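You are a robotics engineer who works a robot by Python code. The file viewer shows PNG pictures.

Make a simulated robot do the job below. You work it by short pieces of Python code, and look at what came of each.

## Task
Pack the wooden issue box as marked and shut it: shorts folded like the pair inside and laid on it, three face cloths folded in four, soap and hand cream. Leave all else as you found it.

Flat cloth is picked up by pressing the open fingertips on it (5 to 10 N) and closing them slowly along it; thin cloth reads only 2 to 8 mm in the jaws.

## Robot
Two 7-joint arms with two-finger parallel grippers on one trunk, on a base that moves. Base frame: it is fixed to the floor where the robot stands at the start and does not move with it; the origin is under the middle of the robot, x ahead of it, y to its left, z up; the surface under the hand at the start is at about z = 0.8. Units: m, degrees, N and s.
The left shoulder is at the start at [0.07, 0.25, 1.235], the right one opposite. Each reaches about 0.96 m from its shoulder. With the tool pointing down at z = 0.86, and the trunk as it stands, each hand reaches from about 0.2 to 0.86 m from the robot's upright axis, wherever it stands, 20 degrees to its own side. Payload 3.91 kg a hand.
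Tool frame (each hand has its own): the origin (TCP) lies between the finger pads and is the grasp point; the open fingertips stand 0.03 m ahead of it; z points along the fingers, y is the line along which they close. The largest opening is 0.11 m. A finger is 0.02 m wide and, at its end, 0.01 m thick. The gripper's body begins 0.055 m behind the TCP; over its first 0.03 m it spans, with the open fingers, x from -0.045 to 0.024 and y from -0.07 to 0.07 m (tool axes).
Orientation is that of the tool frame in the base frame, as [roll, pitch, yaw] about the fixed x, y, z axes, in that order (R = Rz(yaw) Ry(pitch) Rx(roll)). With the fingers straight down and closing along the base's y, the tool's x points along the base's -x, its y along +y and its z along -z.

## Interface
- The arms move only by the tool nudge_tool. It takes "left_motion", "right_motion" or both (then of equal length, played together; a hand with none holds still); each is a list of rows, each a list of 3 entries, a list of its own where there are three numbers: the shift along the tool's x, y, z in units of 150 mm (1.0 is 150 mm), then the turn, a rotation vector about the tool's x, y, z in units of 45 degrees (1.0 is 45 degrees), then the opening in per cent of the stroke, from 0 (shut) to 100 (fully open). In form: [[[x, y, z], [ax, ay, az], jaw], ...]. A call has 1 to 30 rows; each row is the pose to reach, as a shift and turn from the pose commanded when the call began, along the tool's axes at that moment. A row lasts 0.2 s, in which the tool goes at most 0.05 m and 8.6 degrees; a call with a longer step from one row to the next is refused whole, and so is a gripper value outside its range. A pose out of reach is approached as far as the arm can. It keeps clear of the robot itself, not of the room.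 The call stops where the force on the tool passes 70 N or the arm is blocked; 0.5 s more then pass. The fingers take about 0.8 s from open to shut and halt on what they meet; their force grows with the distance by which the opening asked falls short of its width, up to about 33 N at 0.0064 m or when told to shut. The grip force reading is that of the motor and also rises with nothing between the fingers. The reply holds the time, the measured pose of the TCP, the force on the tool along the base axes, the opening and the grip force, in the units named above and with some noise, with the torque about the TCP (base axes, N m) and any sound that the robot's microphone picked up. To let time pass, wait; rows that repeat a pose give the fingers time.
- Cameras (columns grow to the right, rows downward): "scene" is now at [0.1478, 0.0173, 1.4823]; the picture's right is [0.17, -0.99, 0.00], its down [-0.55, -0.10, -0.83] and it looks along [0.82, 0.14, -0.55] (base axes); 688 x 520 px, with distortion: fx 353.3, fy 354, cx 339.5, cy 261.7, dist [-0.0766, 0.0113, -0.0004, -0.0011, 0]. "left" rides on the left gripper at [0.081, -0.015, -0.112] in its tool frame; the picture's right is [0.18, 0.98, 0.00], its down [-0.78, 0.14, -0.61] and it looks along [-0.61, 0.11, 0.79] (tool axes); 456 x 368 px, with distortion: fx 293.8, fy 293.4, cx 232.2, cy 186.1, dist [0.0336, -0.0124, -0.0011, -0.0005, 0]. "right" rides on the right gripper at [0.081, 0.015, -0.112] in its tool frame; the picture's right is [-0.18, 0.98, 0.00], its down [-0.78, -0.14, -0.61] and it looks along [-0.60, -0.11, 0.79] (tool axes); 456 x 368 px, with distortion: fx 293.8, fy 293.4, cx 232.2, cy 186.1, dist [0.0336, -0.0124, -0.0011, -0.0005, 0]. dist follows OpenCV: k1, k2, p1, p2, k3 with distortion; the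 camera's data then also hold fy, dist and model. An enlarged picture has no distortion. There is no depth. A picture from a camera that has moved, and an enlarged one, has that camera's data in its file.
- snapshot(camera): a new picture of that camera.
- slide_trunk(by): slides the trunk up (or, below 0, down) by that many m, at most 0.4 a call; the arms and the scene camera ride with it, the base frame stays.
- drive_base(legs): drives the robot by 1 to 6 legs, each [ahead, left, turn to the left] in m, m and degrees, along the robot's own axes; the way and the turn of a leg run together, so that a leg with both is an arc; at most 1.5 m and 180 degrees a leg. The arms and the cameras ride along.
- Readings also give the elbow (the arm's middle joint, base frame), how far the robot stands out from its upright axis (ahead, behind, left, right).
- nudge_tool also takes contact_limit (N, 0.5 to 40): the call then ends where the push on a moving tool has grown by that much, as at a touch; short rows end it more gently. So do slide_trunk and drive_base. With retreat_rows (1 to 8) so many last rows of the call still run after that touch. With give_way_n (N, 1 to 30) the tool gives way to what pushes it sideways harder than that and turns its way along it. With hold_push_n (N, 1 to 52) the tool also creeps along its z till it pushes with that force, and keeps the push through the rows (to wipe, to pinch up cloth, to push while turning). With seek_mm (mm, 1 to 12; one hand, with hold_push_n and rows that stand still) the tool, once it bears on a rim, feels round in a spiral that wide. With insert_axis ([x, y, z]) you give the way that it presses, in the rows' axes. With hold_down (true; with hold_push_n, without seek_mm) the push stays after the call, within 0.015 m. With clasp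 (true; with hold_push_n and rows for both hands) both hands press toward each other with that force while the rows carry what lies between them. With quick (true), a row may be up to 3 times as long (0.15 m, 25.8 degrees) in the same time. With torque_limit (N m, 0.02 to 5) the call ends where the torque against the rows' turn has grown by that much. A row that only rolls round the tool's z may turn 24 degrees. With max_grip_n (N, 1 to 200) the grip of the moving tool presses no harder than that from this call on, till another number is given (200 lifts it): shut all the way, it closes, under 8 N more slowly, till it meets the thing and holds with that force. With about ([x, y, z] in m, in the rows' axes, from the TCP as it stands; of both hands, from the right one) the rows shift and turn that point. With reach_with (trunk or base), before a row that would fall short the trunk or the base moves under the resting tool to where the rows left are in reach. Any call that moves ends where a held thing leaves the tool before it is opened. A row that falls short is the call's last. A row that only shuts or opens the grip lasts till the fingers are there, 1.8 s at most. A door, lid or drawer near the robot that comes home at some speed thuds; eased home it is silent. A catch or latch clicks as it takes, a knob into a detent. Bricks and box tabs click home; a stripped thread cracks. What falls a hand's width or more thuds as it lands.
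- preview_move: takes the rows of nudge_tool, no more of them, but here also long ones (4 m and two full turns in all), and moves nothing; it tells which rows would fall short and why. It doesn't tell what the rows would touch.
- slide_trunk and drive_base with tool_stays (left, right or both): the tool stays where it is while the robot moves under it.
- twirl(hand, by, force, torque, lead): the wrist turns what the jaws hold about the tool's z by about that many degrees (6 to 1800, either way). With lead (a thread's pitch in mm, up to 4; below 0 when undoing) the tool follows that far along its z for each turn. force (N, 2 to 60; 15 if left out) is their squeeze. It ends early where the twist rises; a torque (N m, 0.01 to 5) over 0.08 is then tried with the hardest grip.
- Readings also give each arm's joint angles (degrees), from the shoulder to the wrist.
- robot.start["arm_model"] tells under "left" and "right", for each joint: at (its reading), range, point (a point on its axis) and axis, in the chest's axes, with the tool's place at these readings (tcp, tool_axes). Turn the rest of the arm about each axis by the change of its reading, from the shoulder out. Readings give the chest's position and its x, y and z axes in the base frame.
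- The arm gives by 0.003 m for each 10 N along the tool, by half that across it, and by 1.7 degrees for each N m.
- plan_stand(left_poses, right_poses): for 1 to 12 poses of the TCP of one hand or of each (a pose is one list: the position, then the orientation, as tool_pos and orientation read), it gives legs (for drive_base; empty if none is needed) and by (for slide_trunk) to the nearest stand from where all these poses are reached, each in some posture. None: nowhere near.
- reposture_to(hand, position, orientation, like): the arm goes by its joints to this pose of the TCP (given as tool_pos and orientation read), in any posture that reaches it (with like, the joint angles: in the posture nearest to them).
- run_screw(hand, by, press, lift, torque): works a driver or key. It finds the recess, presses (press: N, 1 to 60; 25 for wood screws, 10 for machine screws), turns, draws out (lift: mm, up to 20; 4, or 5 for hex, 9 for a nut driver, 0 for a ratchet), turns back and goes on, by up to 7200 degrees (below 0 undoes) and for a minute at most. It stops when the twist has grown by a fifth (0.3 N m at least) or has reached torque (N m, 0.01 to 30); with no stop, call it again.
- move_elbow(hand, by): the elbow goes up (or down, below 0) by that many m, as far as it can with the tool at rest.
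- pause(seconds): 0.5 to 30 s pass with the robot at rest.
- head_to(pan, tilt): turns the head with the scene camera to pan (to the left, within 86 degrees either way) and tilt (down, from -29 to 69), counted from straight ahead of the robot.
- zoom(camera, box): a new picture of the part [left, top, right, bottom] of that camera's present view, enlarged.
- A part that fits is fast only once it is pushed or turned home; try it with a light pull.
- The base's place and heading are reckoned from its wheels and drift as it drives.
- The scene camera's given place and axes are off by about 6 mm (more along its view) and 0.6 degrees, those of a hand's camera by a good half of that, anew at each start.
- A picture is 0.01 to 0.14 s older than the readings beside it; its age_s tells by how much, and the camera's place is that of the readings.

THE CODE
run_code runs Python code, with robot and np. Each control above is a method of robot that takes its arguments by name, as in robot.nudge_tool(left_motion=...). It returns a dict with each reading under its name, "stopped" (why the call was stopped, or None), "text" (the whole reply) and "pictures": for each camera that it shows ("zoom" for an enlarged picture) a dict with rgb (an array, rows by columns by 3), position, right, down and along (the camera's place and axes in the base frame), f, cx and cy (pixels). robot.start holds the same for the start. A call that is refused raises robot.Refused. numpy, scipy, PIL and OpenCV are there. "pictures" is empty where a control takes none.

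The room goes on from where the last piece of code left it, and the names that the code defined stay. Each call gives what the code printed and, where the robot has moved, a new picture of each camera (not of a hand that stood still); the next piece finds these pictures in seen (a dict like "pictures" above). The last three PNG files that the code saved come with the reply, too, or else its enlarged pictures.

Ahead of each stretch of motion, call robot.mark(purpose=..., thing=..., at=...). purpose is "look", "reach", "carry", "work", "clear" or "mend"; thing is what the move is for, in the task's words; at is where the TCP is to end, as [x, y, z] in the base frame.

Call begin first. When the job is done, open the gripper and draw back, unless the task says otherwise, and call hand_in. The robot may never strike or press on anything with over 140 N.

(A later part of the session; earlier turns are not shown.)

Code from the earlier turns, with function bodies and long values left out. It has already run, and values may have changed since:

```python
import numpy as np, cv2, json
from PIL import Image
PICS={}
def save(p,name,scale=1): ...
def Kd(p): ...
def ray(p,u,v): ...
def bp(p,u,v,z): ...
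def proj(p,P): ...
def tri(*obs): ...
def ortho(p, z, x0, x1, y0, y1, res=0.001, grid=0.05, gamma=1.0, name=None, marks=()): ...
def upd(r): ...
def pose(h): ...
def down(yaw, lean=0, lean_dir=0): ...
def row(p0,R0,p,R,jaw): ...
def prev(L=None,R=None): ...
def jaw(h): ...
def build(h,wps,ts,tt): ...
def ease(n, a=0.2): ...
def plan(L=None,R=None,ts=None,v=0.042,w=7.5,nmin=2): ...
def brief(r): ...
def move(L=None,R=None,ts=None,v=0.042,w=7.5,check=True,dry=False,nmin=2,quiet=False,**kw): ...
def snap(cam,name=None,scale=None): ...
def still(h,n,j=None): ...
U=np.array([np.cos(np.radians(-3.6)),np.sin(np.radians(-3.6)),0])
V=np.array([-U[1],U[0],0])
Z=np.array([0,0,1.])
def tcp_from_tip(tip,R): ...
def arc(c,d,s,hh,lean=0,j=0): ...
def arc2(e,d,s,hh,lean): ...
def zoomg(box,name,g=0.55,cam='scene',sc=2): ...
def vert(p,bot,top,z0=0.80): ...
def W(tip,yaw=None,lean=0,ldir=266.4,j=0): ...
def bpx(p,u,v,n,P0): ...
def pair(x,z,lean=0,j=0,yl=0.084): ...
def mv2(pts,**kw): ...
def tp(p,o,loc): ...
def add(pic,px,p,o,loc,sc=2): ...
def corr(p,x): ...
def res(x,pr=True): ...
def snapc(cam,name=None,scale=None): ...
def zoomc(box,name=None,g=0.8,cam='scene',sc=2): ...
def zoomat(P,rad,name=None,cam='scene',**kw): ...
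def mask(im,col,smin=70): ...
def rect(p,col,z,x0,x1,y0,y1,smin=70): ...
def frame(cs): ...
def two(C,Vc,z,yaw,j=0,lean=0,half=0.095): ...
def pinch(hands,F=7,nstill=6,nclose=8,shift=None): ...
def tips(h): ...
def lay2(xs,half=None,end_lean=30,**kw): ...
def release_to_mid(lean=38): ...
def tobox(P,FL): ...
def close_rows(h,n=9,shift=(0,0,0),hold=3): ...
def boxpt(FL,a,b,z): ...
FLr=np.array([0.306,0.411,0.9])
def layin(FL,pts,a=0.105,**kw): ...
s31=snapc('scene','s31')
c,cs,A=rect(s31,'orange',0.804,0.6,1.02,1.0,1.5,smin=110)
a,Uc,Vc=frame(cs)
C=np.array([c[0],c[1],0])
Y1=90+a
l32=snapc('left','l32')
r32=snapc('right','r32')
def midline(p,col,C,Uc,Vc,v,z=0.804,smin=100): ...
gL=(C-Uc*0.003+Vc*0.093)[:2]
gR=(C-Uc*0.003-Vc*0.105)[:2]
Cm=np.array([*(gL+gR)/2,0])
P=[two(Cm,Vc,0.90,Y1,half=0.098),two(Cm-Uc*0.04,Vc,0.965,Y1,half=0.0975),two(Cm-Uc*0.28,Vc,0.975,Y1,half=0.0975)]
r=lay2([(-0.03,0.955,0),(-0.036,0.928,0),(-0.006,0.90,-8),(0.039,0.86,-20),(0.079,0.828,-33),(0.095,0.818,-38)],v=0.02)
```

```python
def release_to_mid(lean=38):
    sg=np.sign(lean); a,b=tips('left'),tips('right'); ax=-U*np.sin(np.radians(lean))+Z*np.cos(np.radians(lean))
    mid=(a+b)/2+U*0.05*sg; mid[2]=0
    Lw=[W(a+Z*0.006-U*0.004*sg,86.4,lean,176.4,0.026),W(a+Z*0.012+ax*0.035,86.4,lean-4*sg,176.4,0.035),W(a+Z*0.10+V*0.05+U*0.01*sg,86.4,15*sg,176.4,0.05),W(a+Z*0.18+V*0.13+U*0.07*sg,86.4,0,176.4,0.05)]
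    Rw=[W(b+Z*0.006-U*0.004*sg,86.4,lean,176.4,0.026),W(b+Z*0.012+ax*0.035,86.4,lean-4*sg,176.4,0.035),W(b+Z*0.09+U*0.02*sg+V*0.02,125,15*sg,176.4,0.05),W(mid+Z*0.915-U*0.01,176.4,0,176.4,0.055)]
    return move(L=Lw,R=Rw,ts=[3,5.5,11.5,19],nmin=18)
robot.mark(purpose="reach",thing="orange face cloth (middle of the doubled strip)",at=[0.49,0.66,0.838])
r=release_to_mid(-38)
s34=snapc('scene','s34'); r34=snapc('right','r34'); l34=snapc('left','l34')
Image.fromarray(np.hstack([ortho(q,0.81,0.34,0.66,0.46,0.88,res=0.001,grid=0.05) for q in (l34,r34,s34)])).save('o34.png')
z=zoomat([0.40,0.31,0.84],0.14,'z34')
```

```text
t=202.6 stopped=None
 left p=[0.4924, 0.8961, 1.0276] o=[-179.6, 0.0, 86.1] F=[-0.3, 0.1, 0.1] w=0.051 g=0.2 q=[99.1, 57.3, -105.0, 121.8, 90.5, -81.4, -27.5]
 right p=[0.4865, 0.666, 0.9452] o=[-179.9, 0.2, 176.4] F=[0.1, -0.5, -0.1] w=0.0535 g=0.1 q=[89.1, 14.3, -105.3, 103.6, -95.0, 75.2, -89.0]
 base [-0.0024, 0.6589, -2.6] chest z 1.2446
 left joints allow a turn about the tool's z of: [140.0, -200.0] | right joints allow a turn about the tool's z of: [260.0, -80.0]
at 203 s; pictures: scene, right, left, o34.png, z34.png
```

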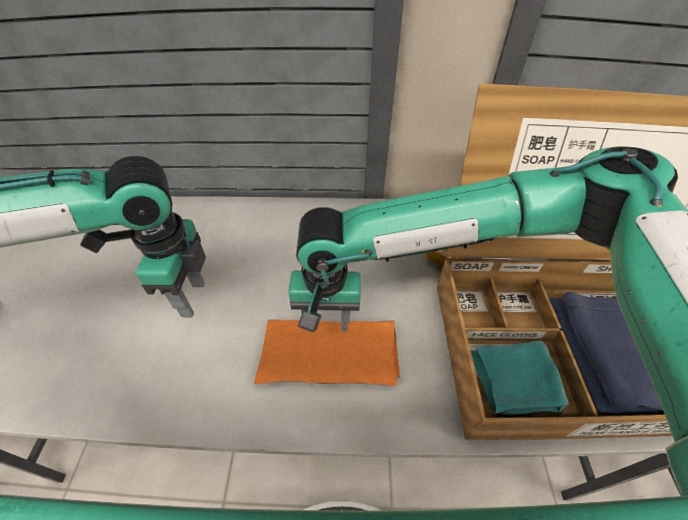

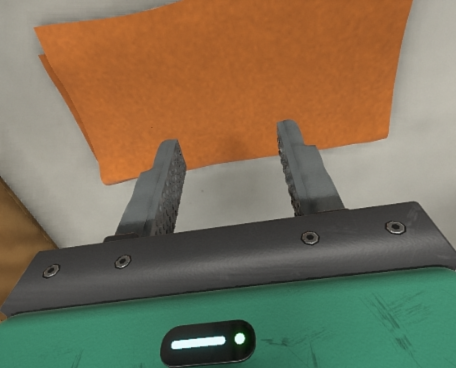

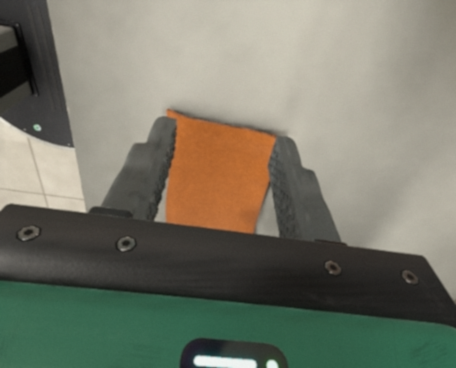

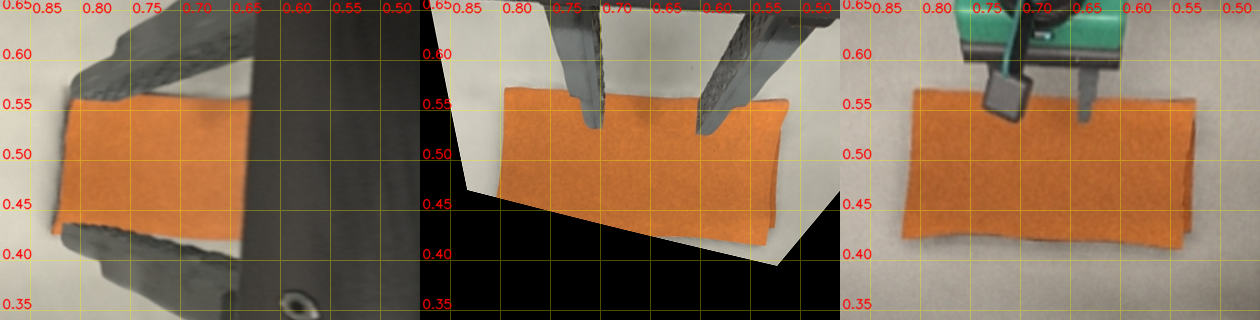

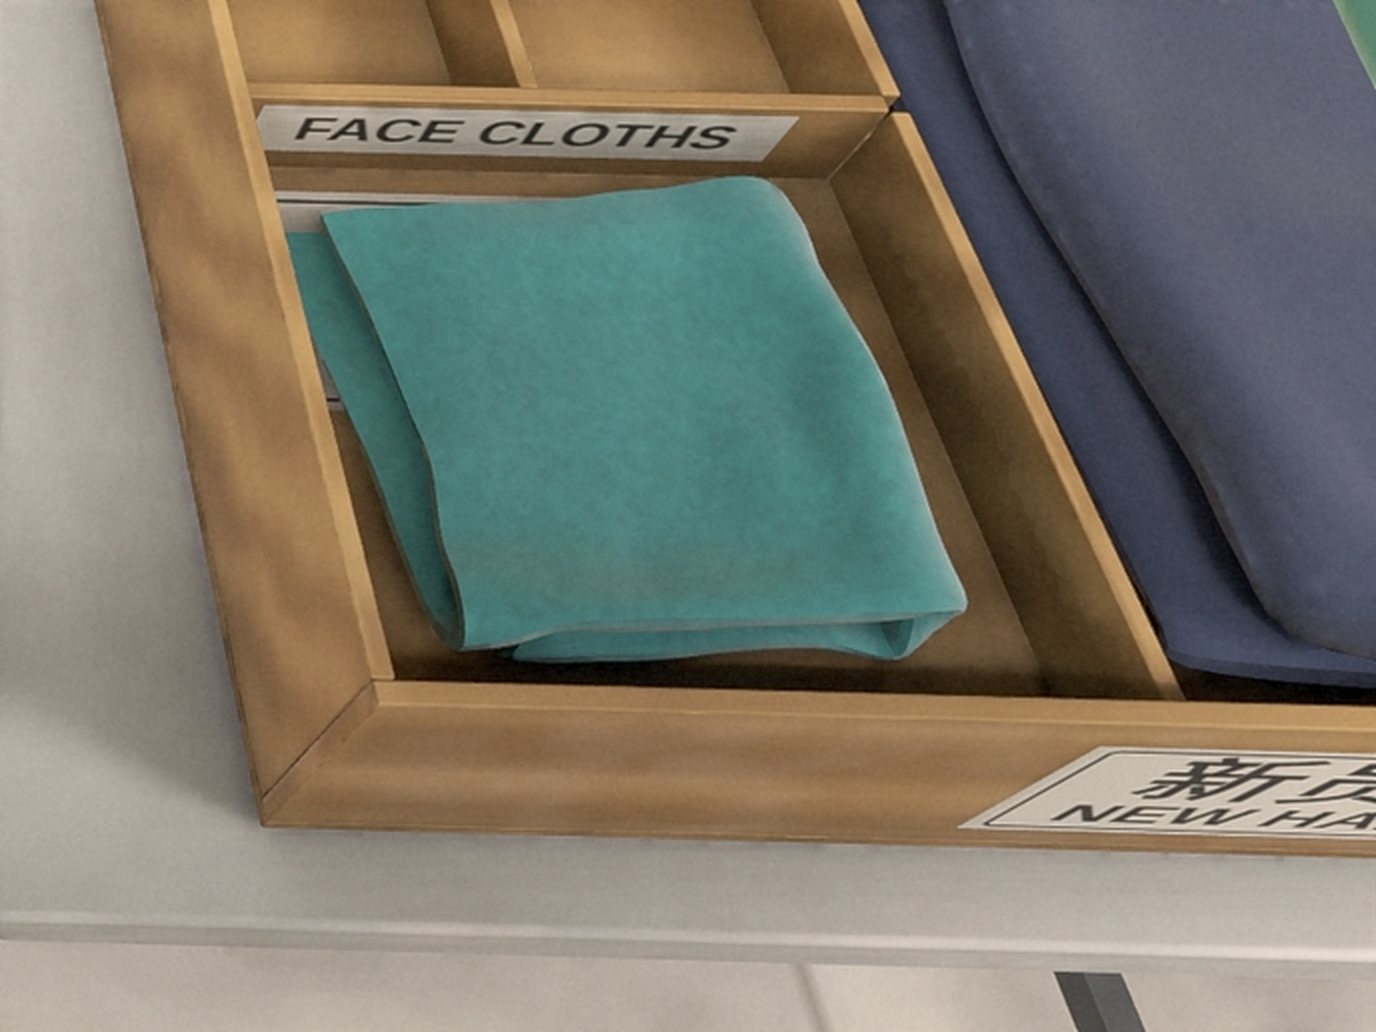

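```python
d=bp(PICS['z34'],374/2,682/2,0.9)-bp(PICS['z30'],378/2,694/2,0.9); FLr2=FLr+d; print(d,FLr2)
g=np.array([0.496,0.6645]); Y2=176.8
r=move(R=[W([*g,0.85],yaw=Y2,j=0.056),W([*g,0.816],yaw=Y2,j=0.056)],v=0.03,quiet=True,check=False)
r=pinch(['right'],F=8,nstill=5,nclose=5)
robot.mark(purpose="carry",thing="orange face cloth (folded in four)",at=[0.41,0.24,0.875])
r=move(R=[W([*g,0.90],yaw=Y2),W([0.475,0.64,0.98],yaw=176.6),W(boxpt(FLr2,0.11,-0.12,1.015),176.6)],v=0.03)
z=zoomat([0.43,0.52,0.96],0.13,'z35')
```

```text
[0.0032 0.0023 0.    ] [0.3092 0.4133 0.9   ]
t=207.9 stopped=None
 left p=[0.4921, 0.8962, 1.0279] o=[-179.6, 0.0, 86.1] F=[-0.1, 0.3, 0.1] w=0.051 g=0.1 q=[99.0, 57.2, -104.9, 121.7, 90.5, -81.4, -27.6]
 right p=[0.4954, 0.6662, 0.8391] o=[179.9, -0.2, 177.0] F=[-1.6, 0.2, 8.9] w=0.0095 g=32.2 q=[80.0, 12.0, -110.6, 95.1, -102.5, 68.5, -92.5]
 base [-0.0024, 0.6589, -2.6] chest z 1.2445
 right joints allow a turn about the tool's z of: [300.0, -80.0]
t=211.2 stopped=None
 left p=[0.4924, 0.8959, 1.0281] o=[-179.6, 0.0, 86.1] F=[-0.1, 0.0, -0.7] w=0.051 g=0.0 q=[99.1, 57.3, -104.9, 121.7, 90.6, -81.4, -27.6]
 right p=[0.4257, 0.5246, 1.0409] o=[-179.8, 0.2, 176.6] F=[0.1, -0.3, -0.4] w=0.0092 g=31.6 q=[97.8, 38.1, -100.6, 126.6, -88.9, 81.9, -91.4]
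 base [-0.0024, 0.6589, -2.6] chest z 1.2447
 right joints allow a turn about the tool's z of: [260.0, -80.0]
at 212 s; pictures: scene, right, z35.png
```

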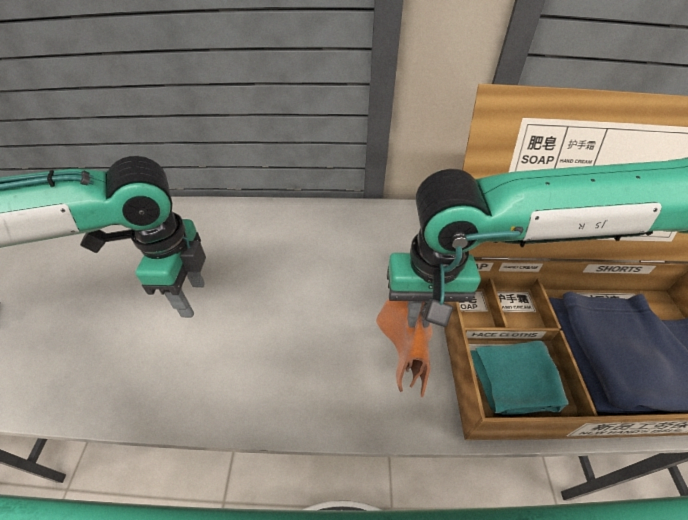

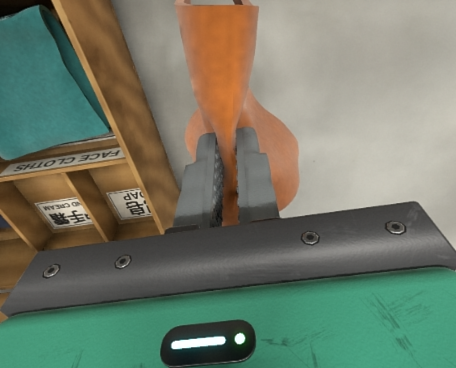

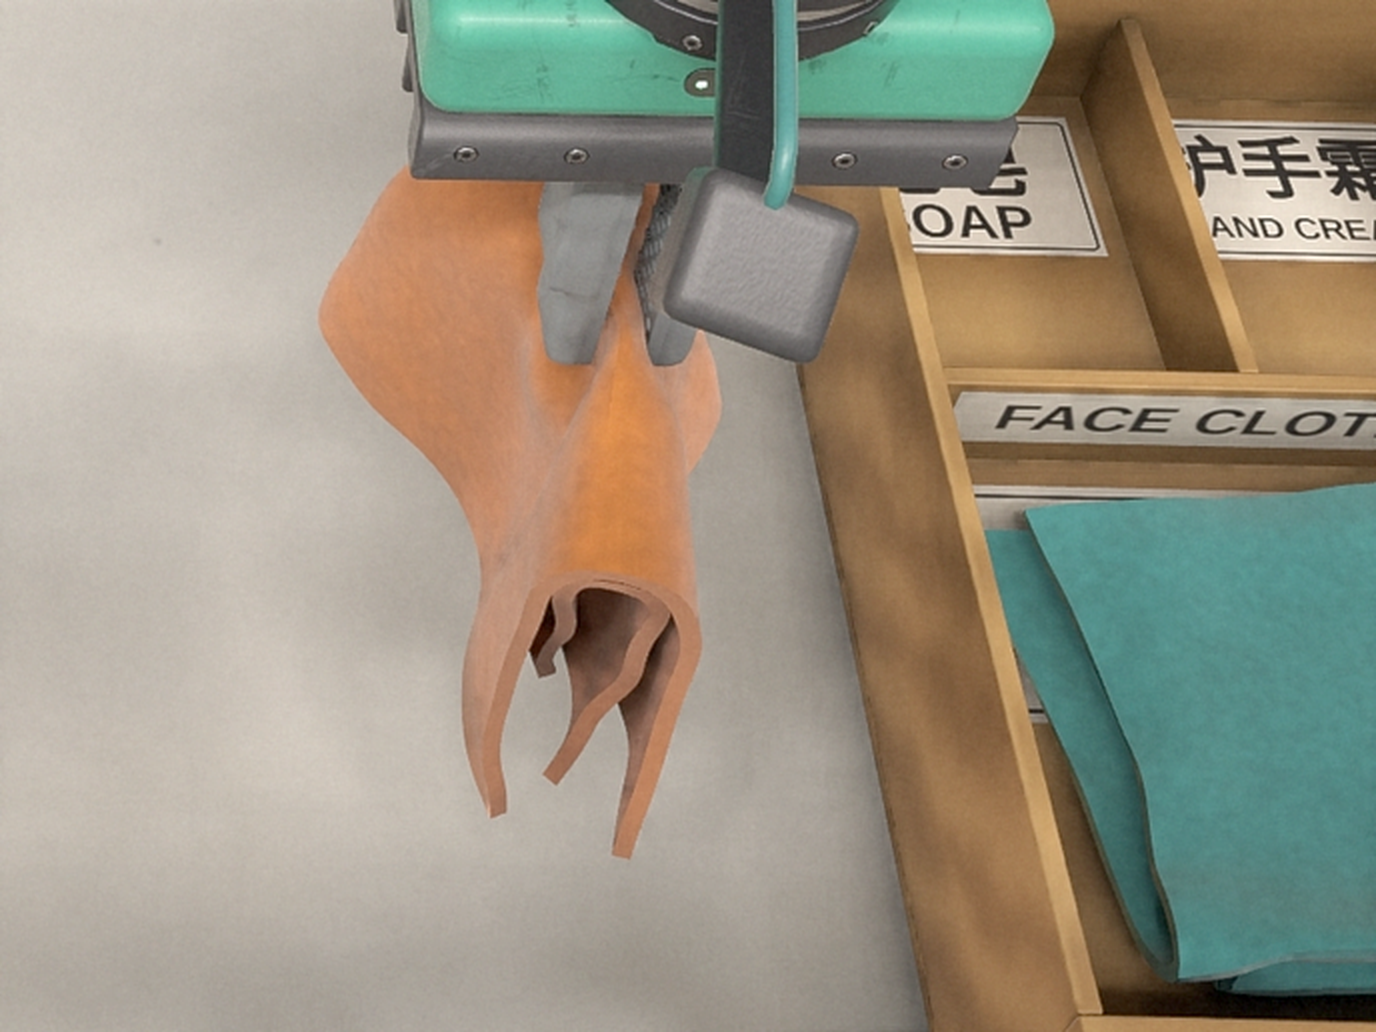

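```python
r=layin(FLr2,[(-0.06,0.998,0,0),(0.0,0.975,4,0),(0.06,0.945,10,0),(0.11,0.908,19,0),(0.145,0.878,26,0),(0.166,0.857,32,0)],a=0.104,v=0.02)
z=zoomat([0.40,0.31,0.84],0.14,'z36'); snapc('right','r36',2)
```

```text
t=218.0 stopped=None
 left p=[0.492, 0.8945, 1.0283] o=[-179.6, -0.1, 86.1] F=[-0.1, 0.5, -0.3] w=0.051 g=0.0 q=[99.4, 57.2, -105.4, 121.6, 90.7, -81.2, -27.7]
 right p=[0.4014, 0.226, 0.8816] o=[147.8, -0.2, 176.5] F=[0.0, -0.5, -0.1] w=0.0084 g=28.6 q=[63.8, 84.9, -94.0, 108.6, -66.4, 52.3, -172.4]
 base [-0.0024, 0.6589, -2.6] chest z 1.2446
 right joints allow a turn about the tool's z of: [340.0, 0.0]
at 218 s; pictures: scene, right, z36.png, r36.png
```

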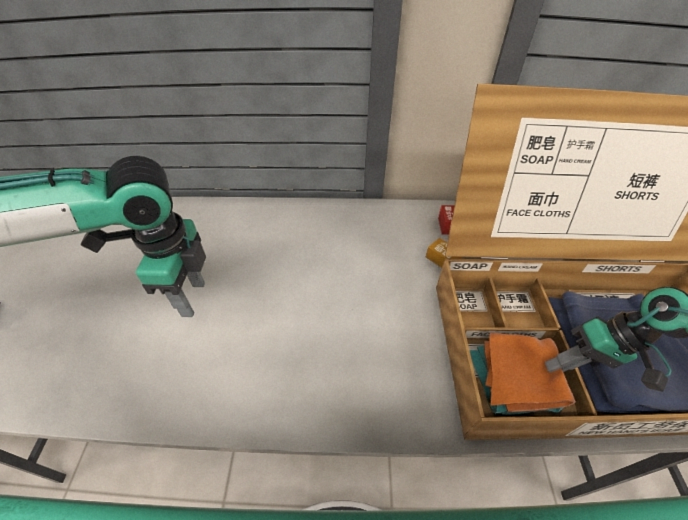

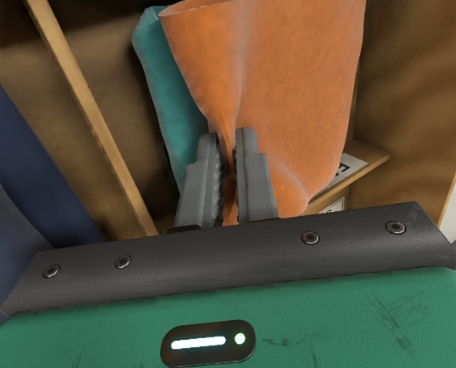

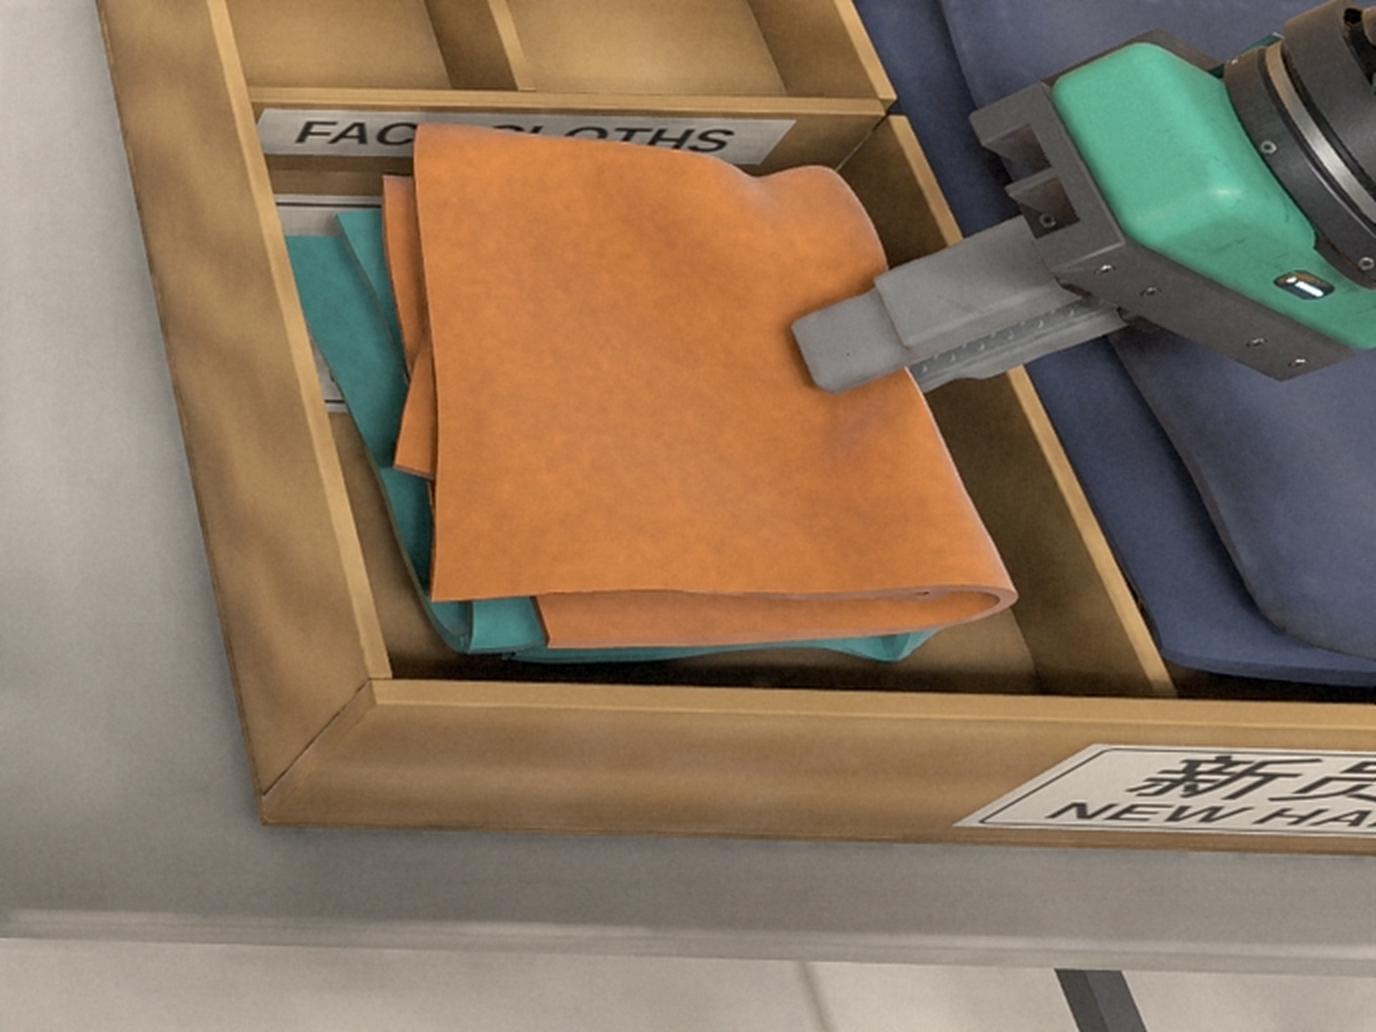

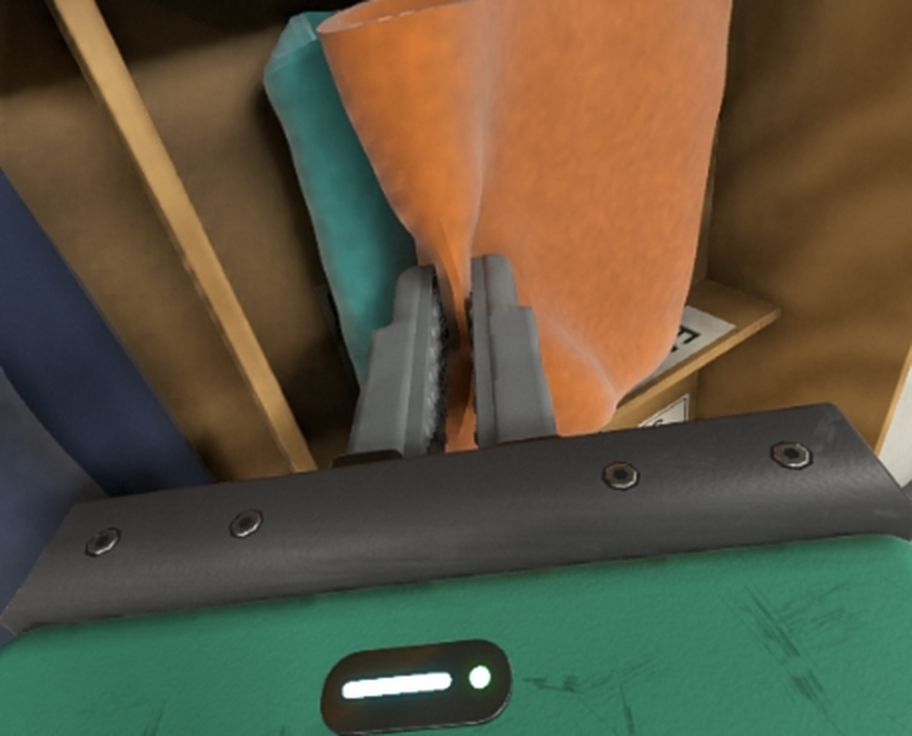

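```python
robot.mark(purpose="clear",thing="orange face cloth",at=[0.47,0.44,1.04])
r=move(R=[W(boxpt(FLr2,0.103,0.166,0.860),175.6,31,266.6,0.028),W(boxpt(FLr2,0.103,0.186,0.895),174,26,266.6,0.034),W(boxpt(FLr2,0.11,0.15,0.96),172,12,266.6,0.045),W(boxpt(FLr2,0.16,-0.03,1.01),170,0,266.6,0.05)],ts=[3,5.5,9,16],nmin=14)
z=zoomat([0.40,0.31,0.84],0.14,'z37'); r37=snapc('right','r37',2)
robot.mark(purpose="reach",thing="purple face cloth",at=[0.55,1.68,0.835])
r=upd(robot.drive_base(legs=[[0.012,0.85,-0.9]])); brief(r)
s38=snapc('scene','s38'); zp=zoomat([0.58,1.59,0.82],0.12,'zp38',g=0.7)
```

```text
t=221.7 stopped=None
 left p=[0.4922, 0.8953, 1.0282] o=[-179.6, 0.0, 86.1] F=[-0.2, 0.2, -0.6] w=0.051 g=0.0 q=[99.4, 57.2, -105.4, 121.7, 90.7, -81.2, -27.6]
 right p=[0.4709, 0.4336, 1.0401] o=[179.9, 0.1, 170.0] F=[0.1, -0.4, 0.3] w=0.0484 g=0.1 q=[82.3, 50.7, -83.0, 121.7, -93.9, 93.2, -102.0]
 base [-0.0024, 0.6589, -2.6] chest z 1.2446
 right joints allow a turn about the tool's z of: [270.0, -70.0]
t=226.6 stopped=None
 left p=[0.5427, 1.7581, 1.028] o=[-179.6, 0.0, 85.5] F=[0.1, 0.3, -0.3] w=0.051 g=0.1 q=[99.4, 57.2, -105.4, 121.7, 90.7, -81.2, -27.6]
 right p=[0.5168, 1.2964, 1.0398] o=[-180.0, 0.1, 169.4] F=[0.3, -0.3, -0.3] w=0.0484 g=0.1 q=[82.3, 50.8, -83.0, 121.7, -93.9, 93.2, -102.0]
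 base [0.0475, 1.5297, -3.0] chest z 1.2446
at 227 s; pictures: scene, right, left, z37.png, r37.png, zp38.png
```

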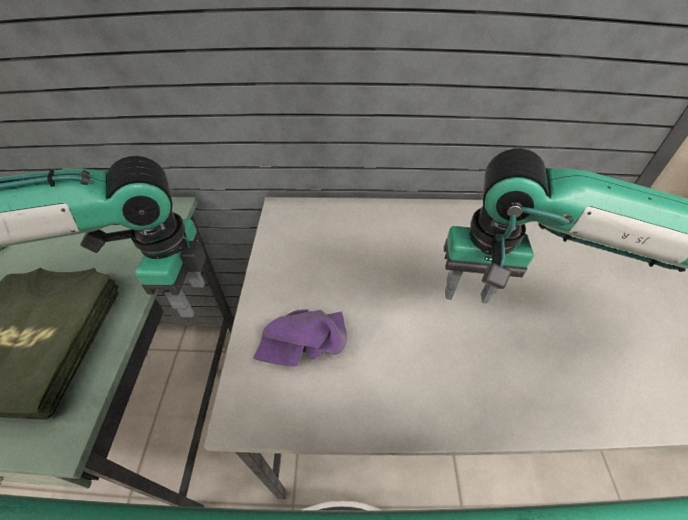

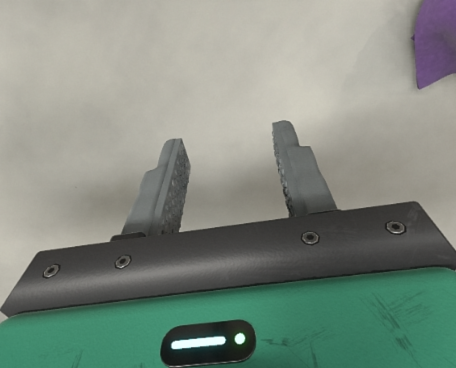

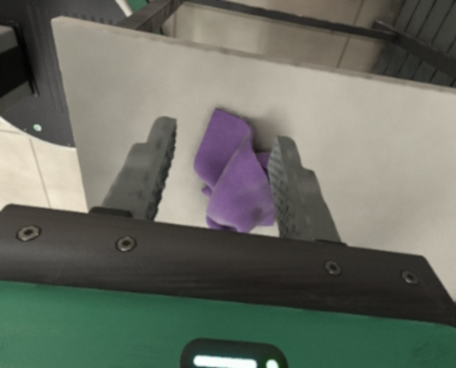

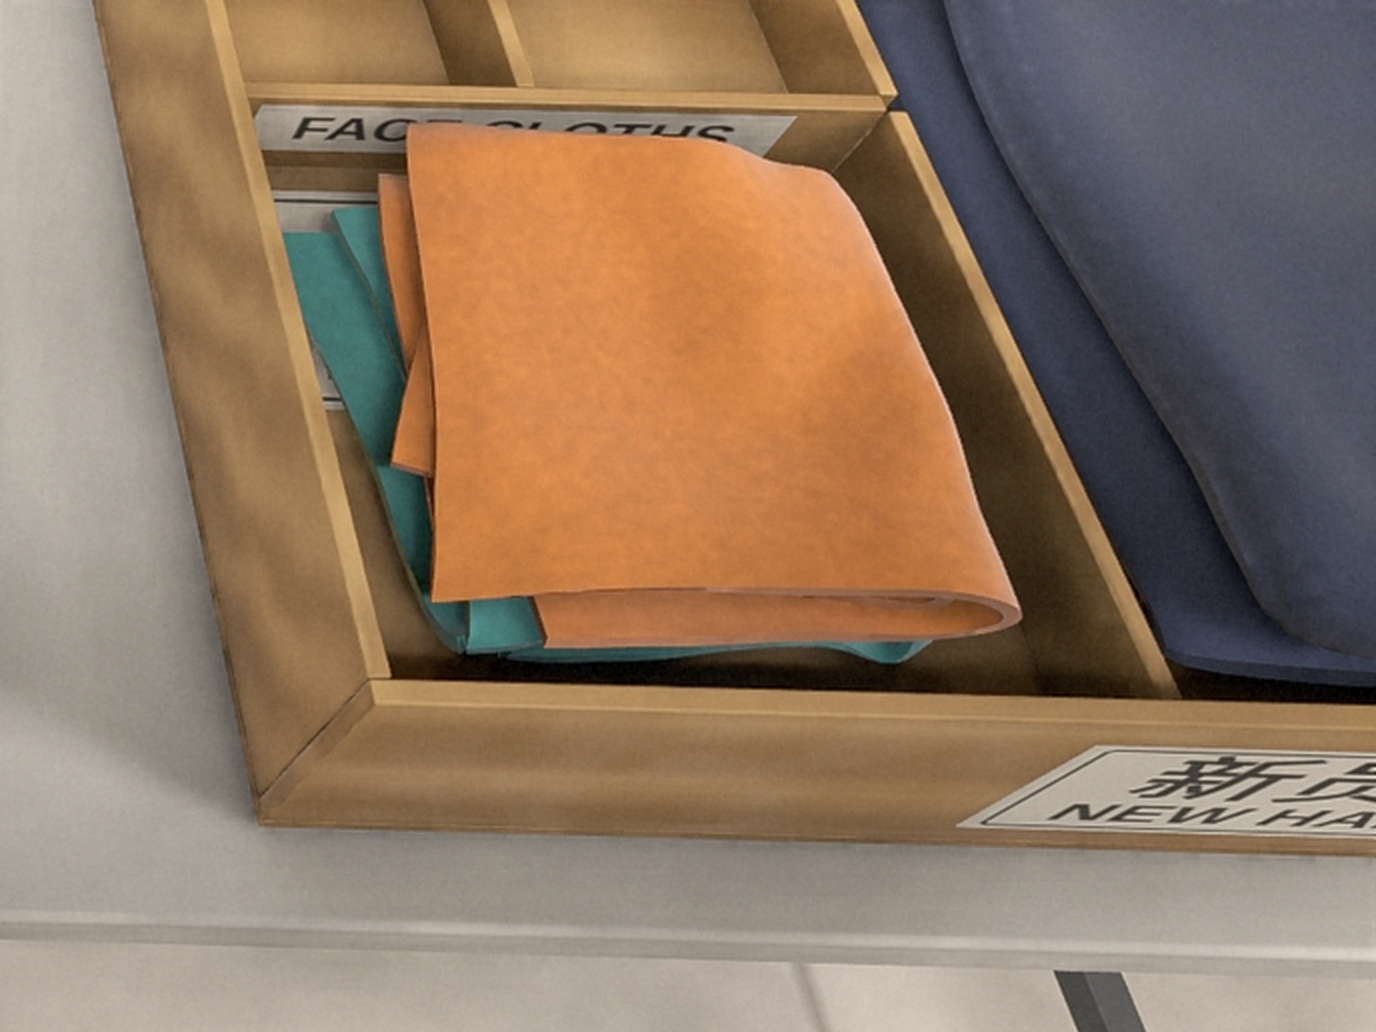

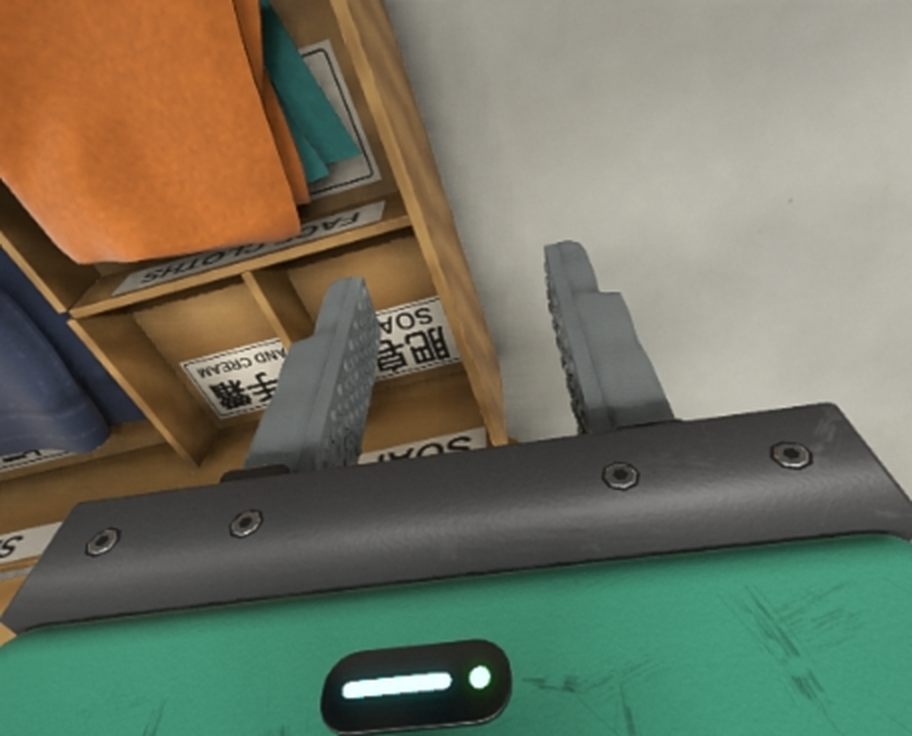

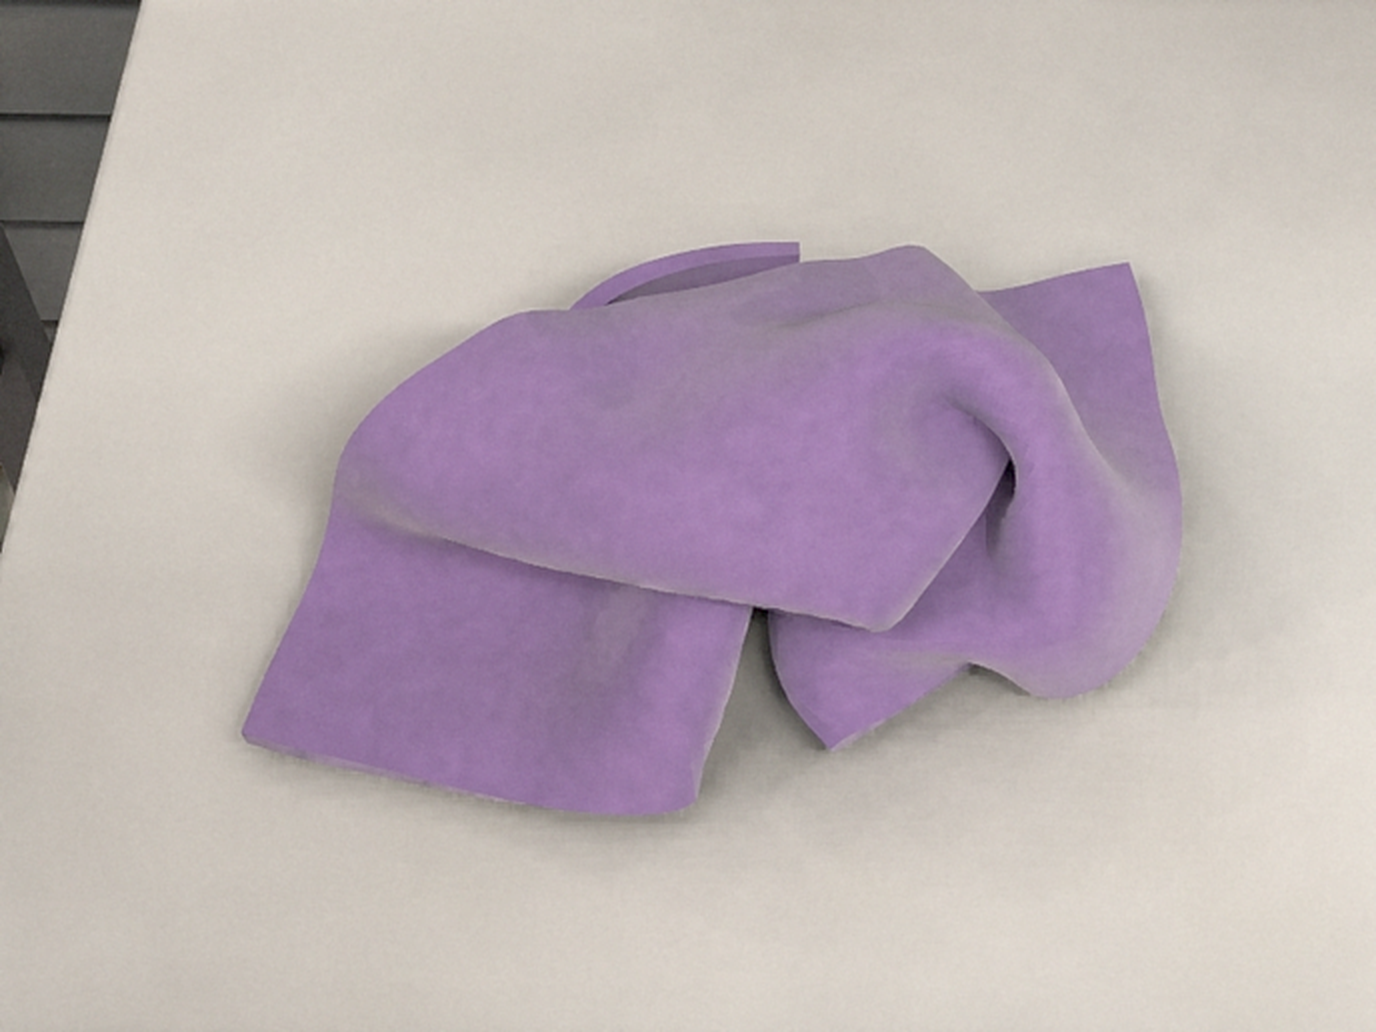

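```python
zl=zoomc([170,95,310,245],'zl38',cam='left',g=0.7,sc=2.6)
zp=PICS['zp38']
print('A',bp(zp,243/2,737/2,0.804),'B',bp(zp,1128/2,263/2,0.804),bp(PICS['zp31'],1258/2,250/2,0.804),bp(PICS['zp31'],322/2,683/2,0.804))
r38=snapc('right','r38'); print(tri((zp,1128/2,263/2),(r38,419,89)))
```

```text
A [0.5286 1.689  0.804 ] B [0.6394 1.5005 0.804 ] [0.6462 1.4947 0.804 ] [0.5367 1.6845 0.804 ]
(array([0.6499, 1.4996, 0.7844]), [0.0023346357323063473, 0.0023346357323063335])
at 227 s; pictures: zl38.png
```

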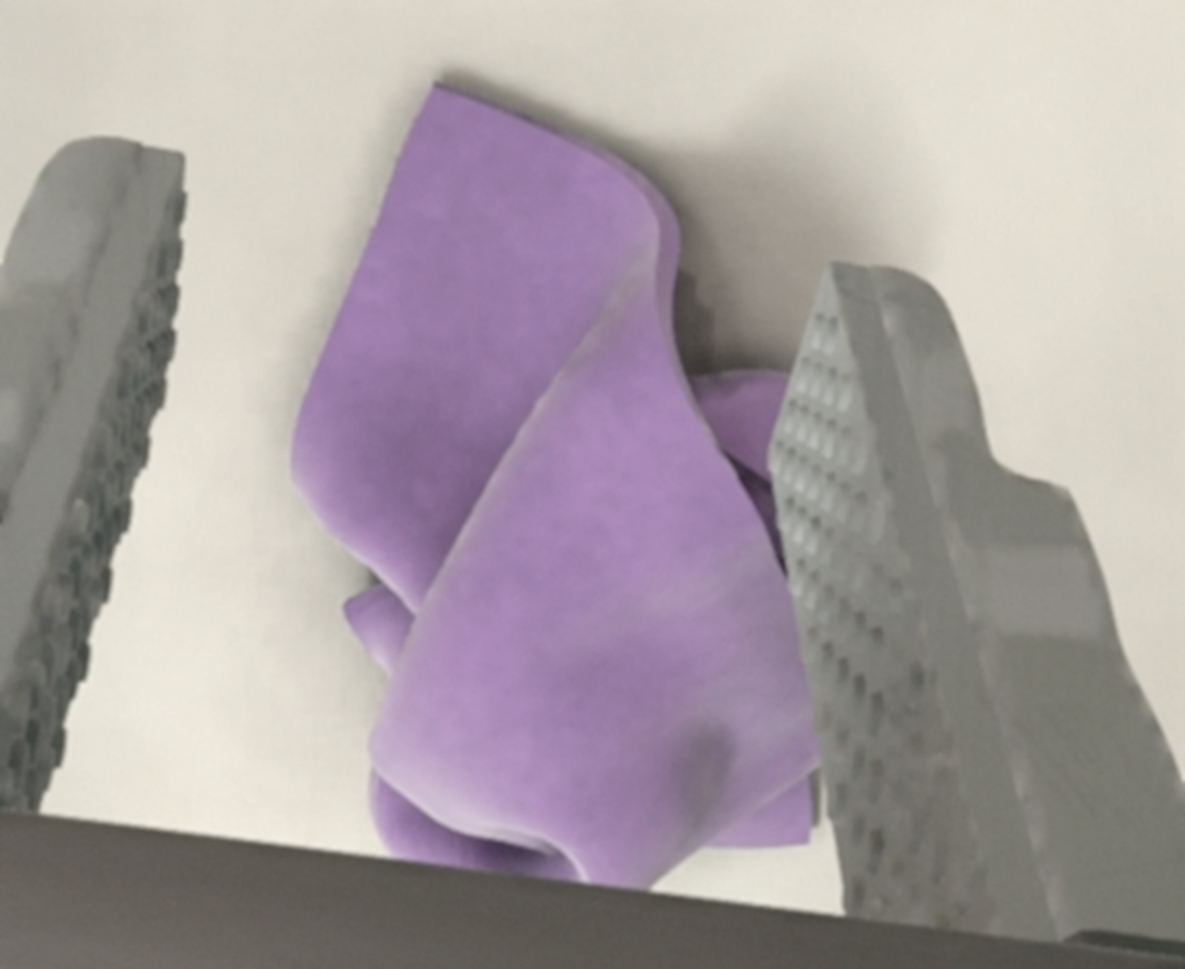

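```python
gA=np.array([0.552,1.661])
r=move(L=[W([0.55,1.70,0.94],yaw=140,j=0.04),W([*gA,0.875],yaw=174,j=0.036)],R=[W([0.56,1.34,0.99],yaw=135,j=0.04),W([0.61,1.39,0.95],yaw=97,j=0.03)])
l39=snapc('left','l39',2); r39=snapc('right','r39',2)
ortho(l39,0.805,0.48,0.68,1.56,1.76,res=0.0003,grid=0.02,gamma=0.7,name='o39',marks=[gA])
```

```text
t=230.6 stopped=None
 left p=[0.5526, 1.6618, 0.9043] o=[180.0, -0.1, 173.9] F=[-0.3, 0.3, -0.5] w=0.037 g=0.0 q=[85.1, 40.7, -107.6, 113.3, 77.8, -72.5, 72.1]
 right p=[0.6104, 1.39, 0.9801] o=[-179.8, 0.0, 97.0] F=[0.5, -0.1, 0.1] w=0.0305 g=0.1 q=[77.2, 31.7, -84.1, 100.8, -100.9, 91.1, -31.7]
 base [0.0475, 1.5298, -3.0] chest z 1.2445
 left joints allow a turn about the tool's z of: [240.0, -100.0] | right joints allow a turn about the tool's z of: [210.0, -140.0]
at 231 s; pictures: scene, right, left, l39.png, r39.png, o39.png
```

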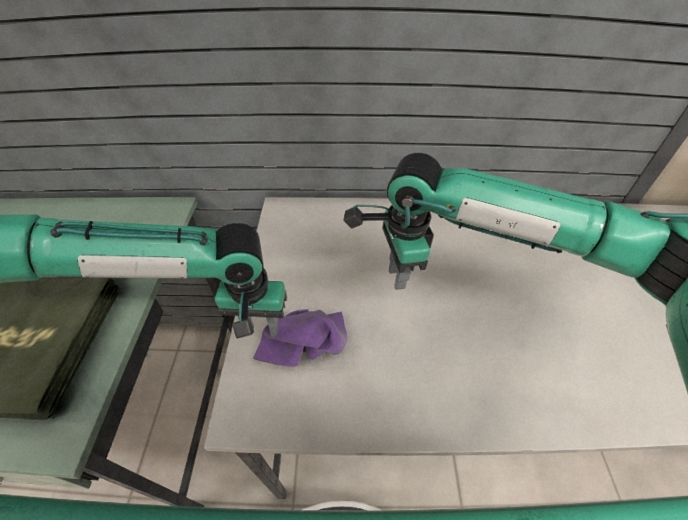

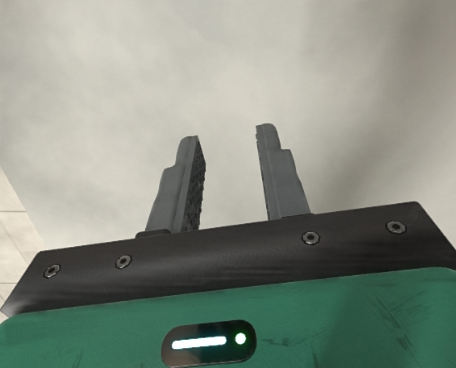

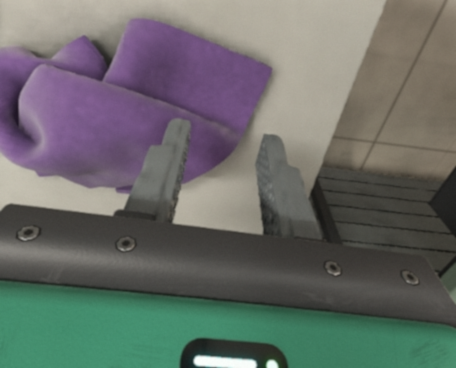

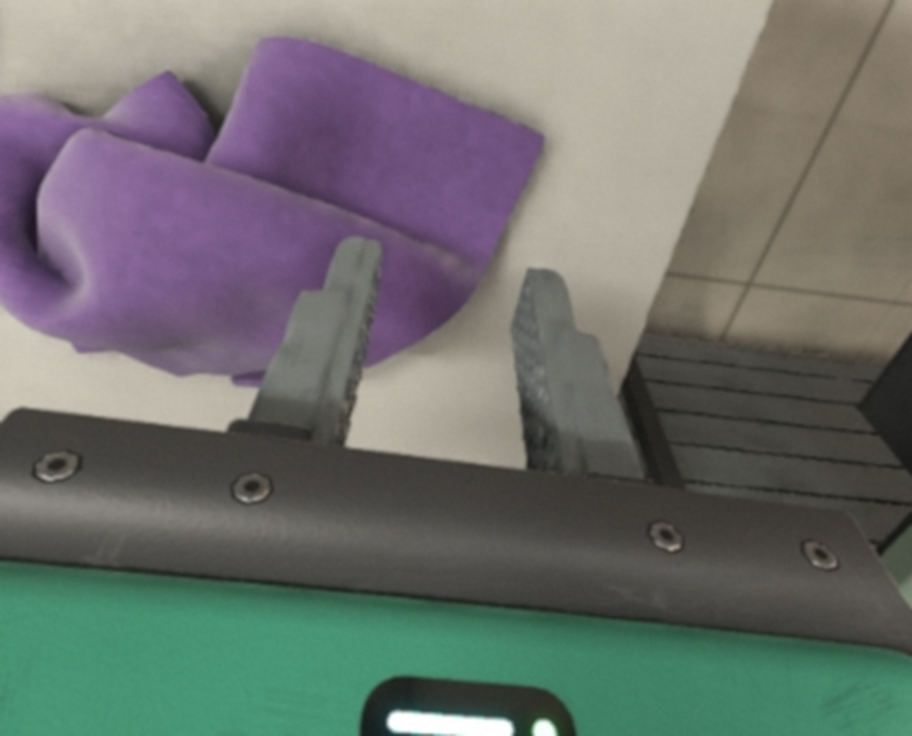

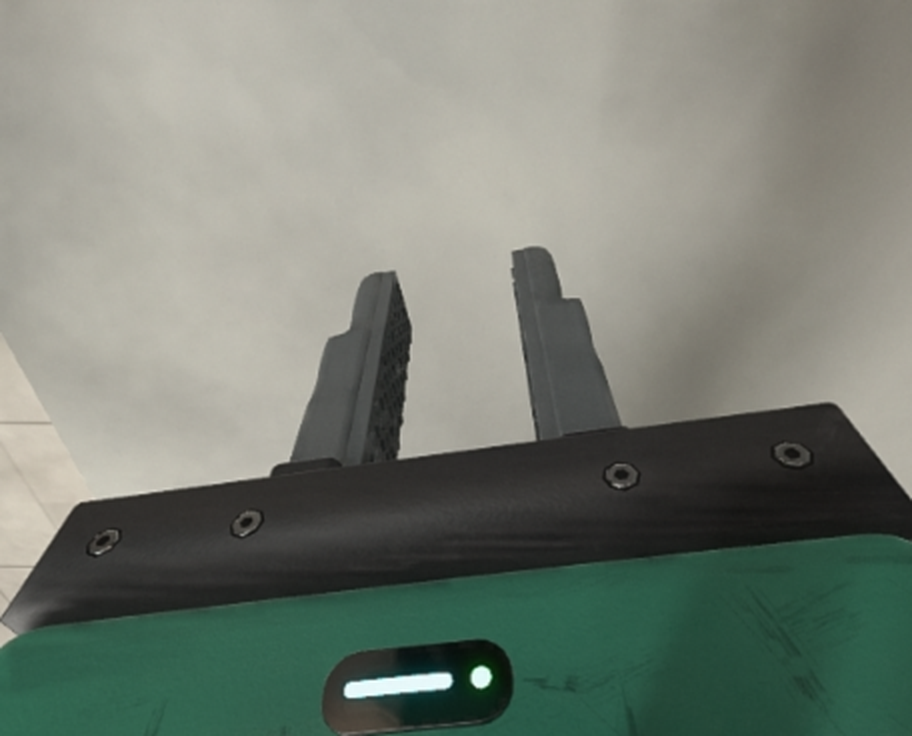

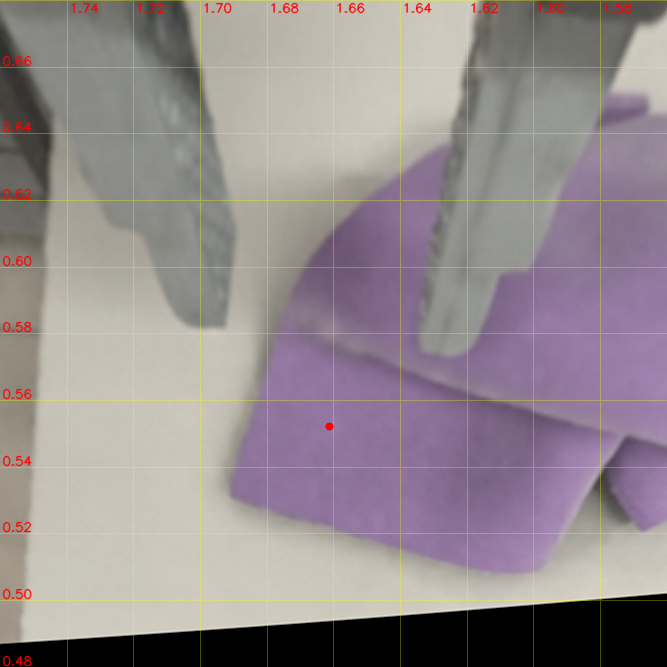

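```python
def hd(a): return np.array([np.cos(np.radians(a)),np.sin(np.radians(a)),0])
A=np.array([0.531,1.691,0]); e1,e2=hd(-17),hd(-107); gA=A+0.019*e1+0.026*e2
r=move(L=[W(gA+Z*0.845,yaw=163,j=0.034),W(gA+Z*0.812,yaw=163,j=0.034)],v=0.025,quiet=True,check=False)
def close_rows(h,n=9,shift=(0,0,0),hold=3):
    j0=jaw(h); R0=pose(h)[1]; s=R0.inv().apply(np.array(shift,float)); s[2]=0
    rows=[[list(map(float,s*(i+1)/n/0.15)),[0,0,0],float((j0+(0.013-j0)*(i+1)/(n-1) if i<n-1 else 0)/0.11*100)] for i in range(n)]
    return rows+[rows[-1]]*hold
r=pinch(['left'],F=7,nstill=5,nclose=5,shift={'left':0.012*e2})
snapc('left','l40',2)
robot.mark(purpose="work",thing="purple face cloth (spread out)",at=[0.6,1.70,0.89])
t=tips('left')
r=move(L=[W(t+Z*0.025,yaw=155),W([0.565,1.68,0.85],yaw=125),W([0.595,1.71,0.86],yaw=92)],v=0.025)
z=zoomat([0.59,1.60,0.82],0.14,'zp40',g=0.7)
```

```text
t=234.6 stopped=None
 left p=[0.5388, 1.6492, 0.8334] o=[179.7, 0.2, 163.1] F=[0.8, 2.8, 7.6] w=0.0039 g=33.1 q=[78.7, 37.0, -111.2, 109.7, 70.3, -67.6, 64.8]
 right p=[0.6099, 1.39, 0.9804] o=[-179.8, 0.0, 97.0] F=[0.1, -0.3, -0.2] w=0.0305 g=0.0 q=[77.1, 31.7, -84.1, 100.8, -100.9, 91.1, -31.7]
 base [0.0475, 1.5298, -3.0] chest z 1.2452
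 left joints allow a turn about the tool's z of: [240.0, -110.0]
t=237.4 stopped=None
 left p=[0.5941, 1.7107, 0.8871] o=[180.0, 0.3, 92.1] F=[-0.2, -0.2, -0.4] w=0.0039 g=32.9 q=[87.9, 43.7, -113.1, 106.7, 80.8, -66.7, -19.6]
 right p=[0.6101, 1.3902, 0.9804] o=[-179.8, 0.0, 97.0] F=[0.5, -0.2, -0.1] w=0.0305 g=0.1 q=[77.1, 31.7, -84.1, 100.9, -100.9, 91.1, -31.7]
 base [0.0475, 1.5298, -3.0] chest z 1.2453
 left joints allow a turn about the tool's z of: [150.0, -190.0]
at 237 s; pictures: scene, left, l40.png, zp40.png
```

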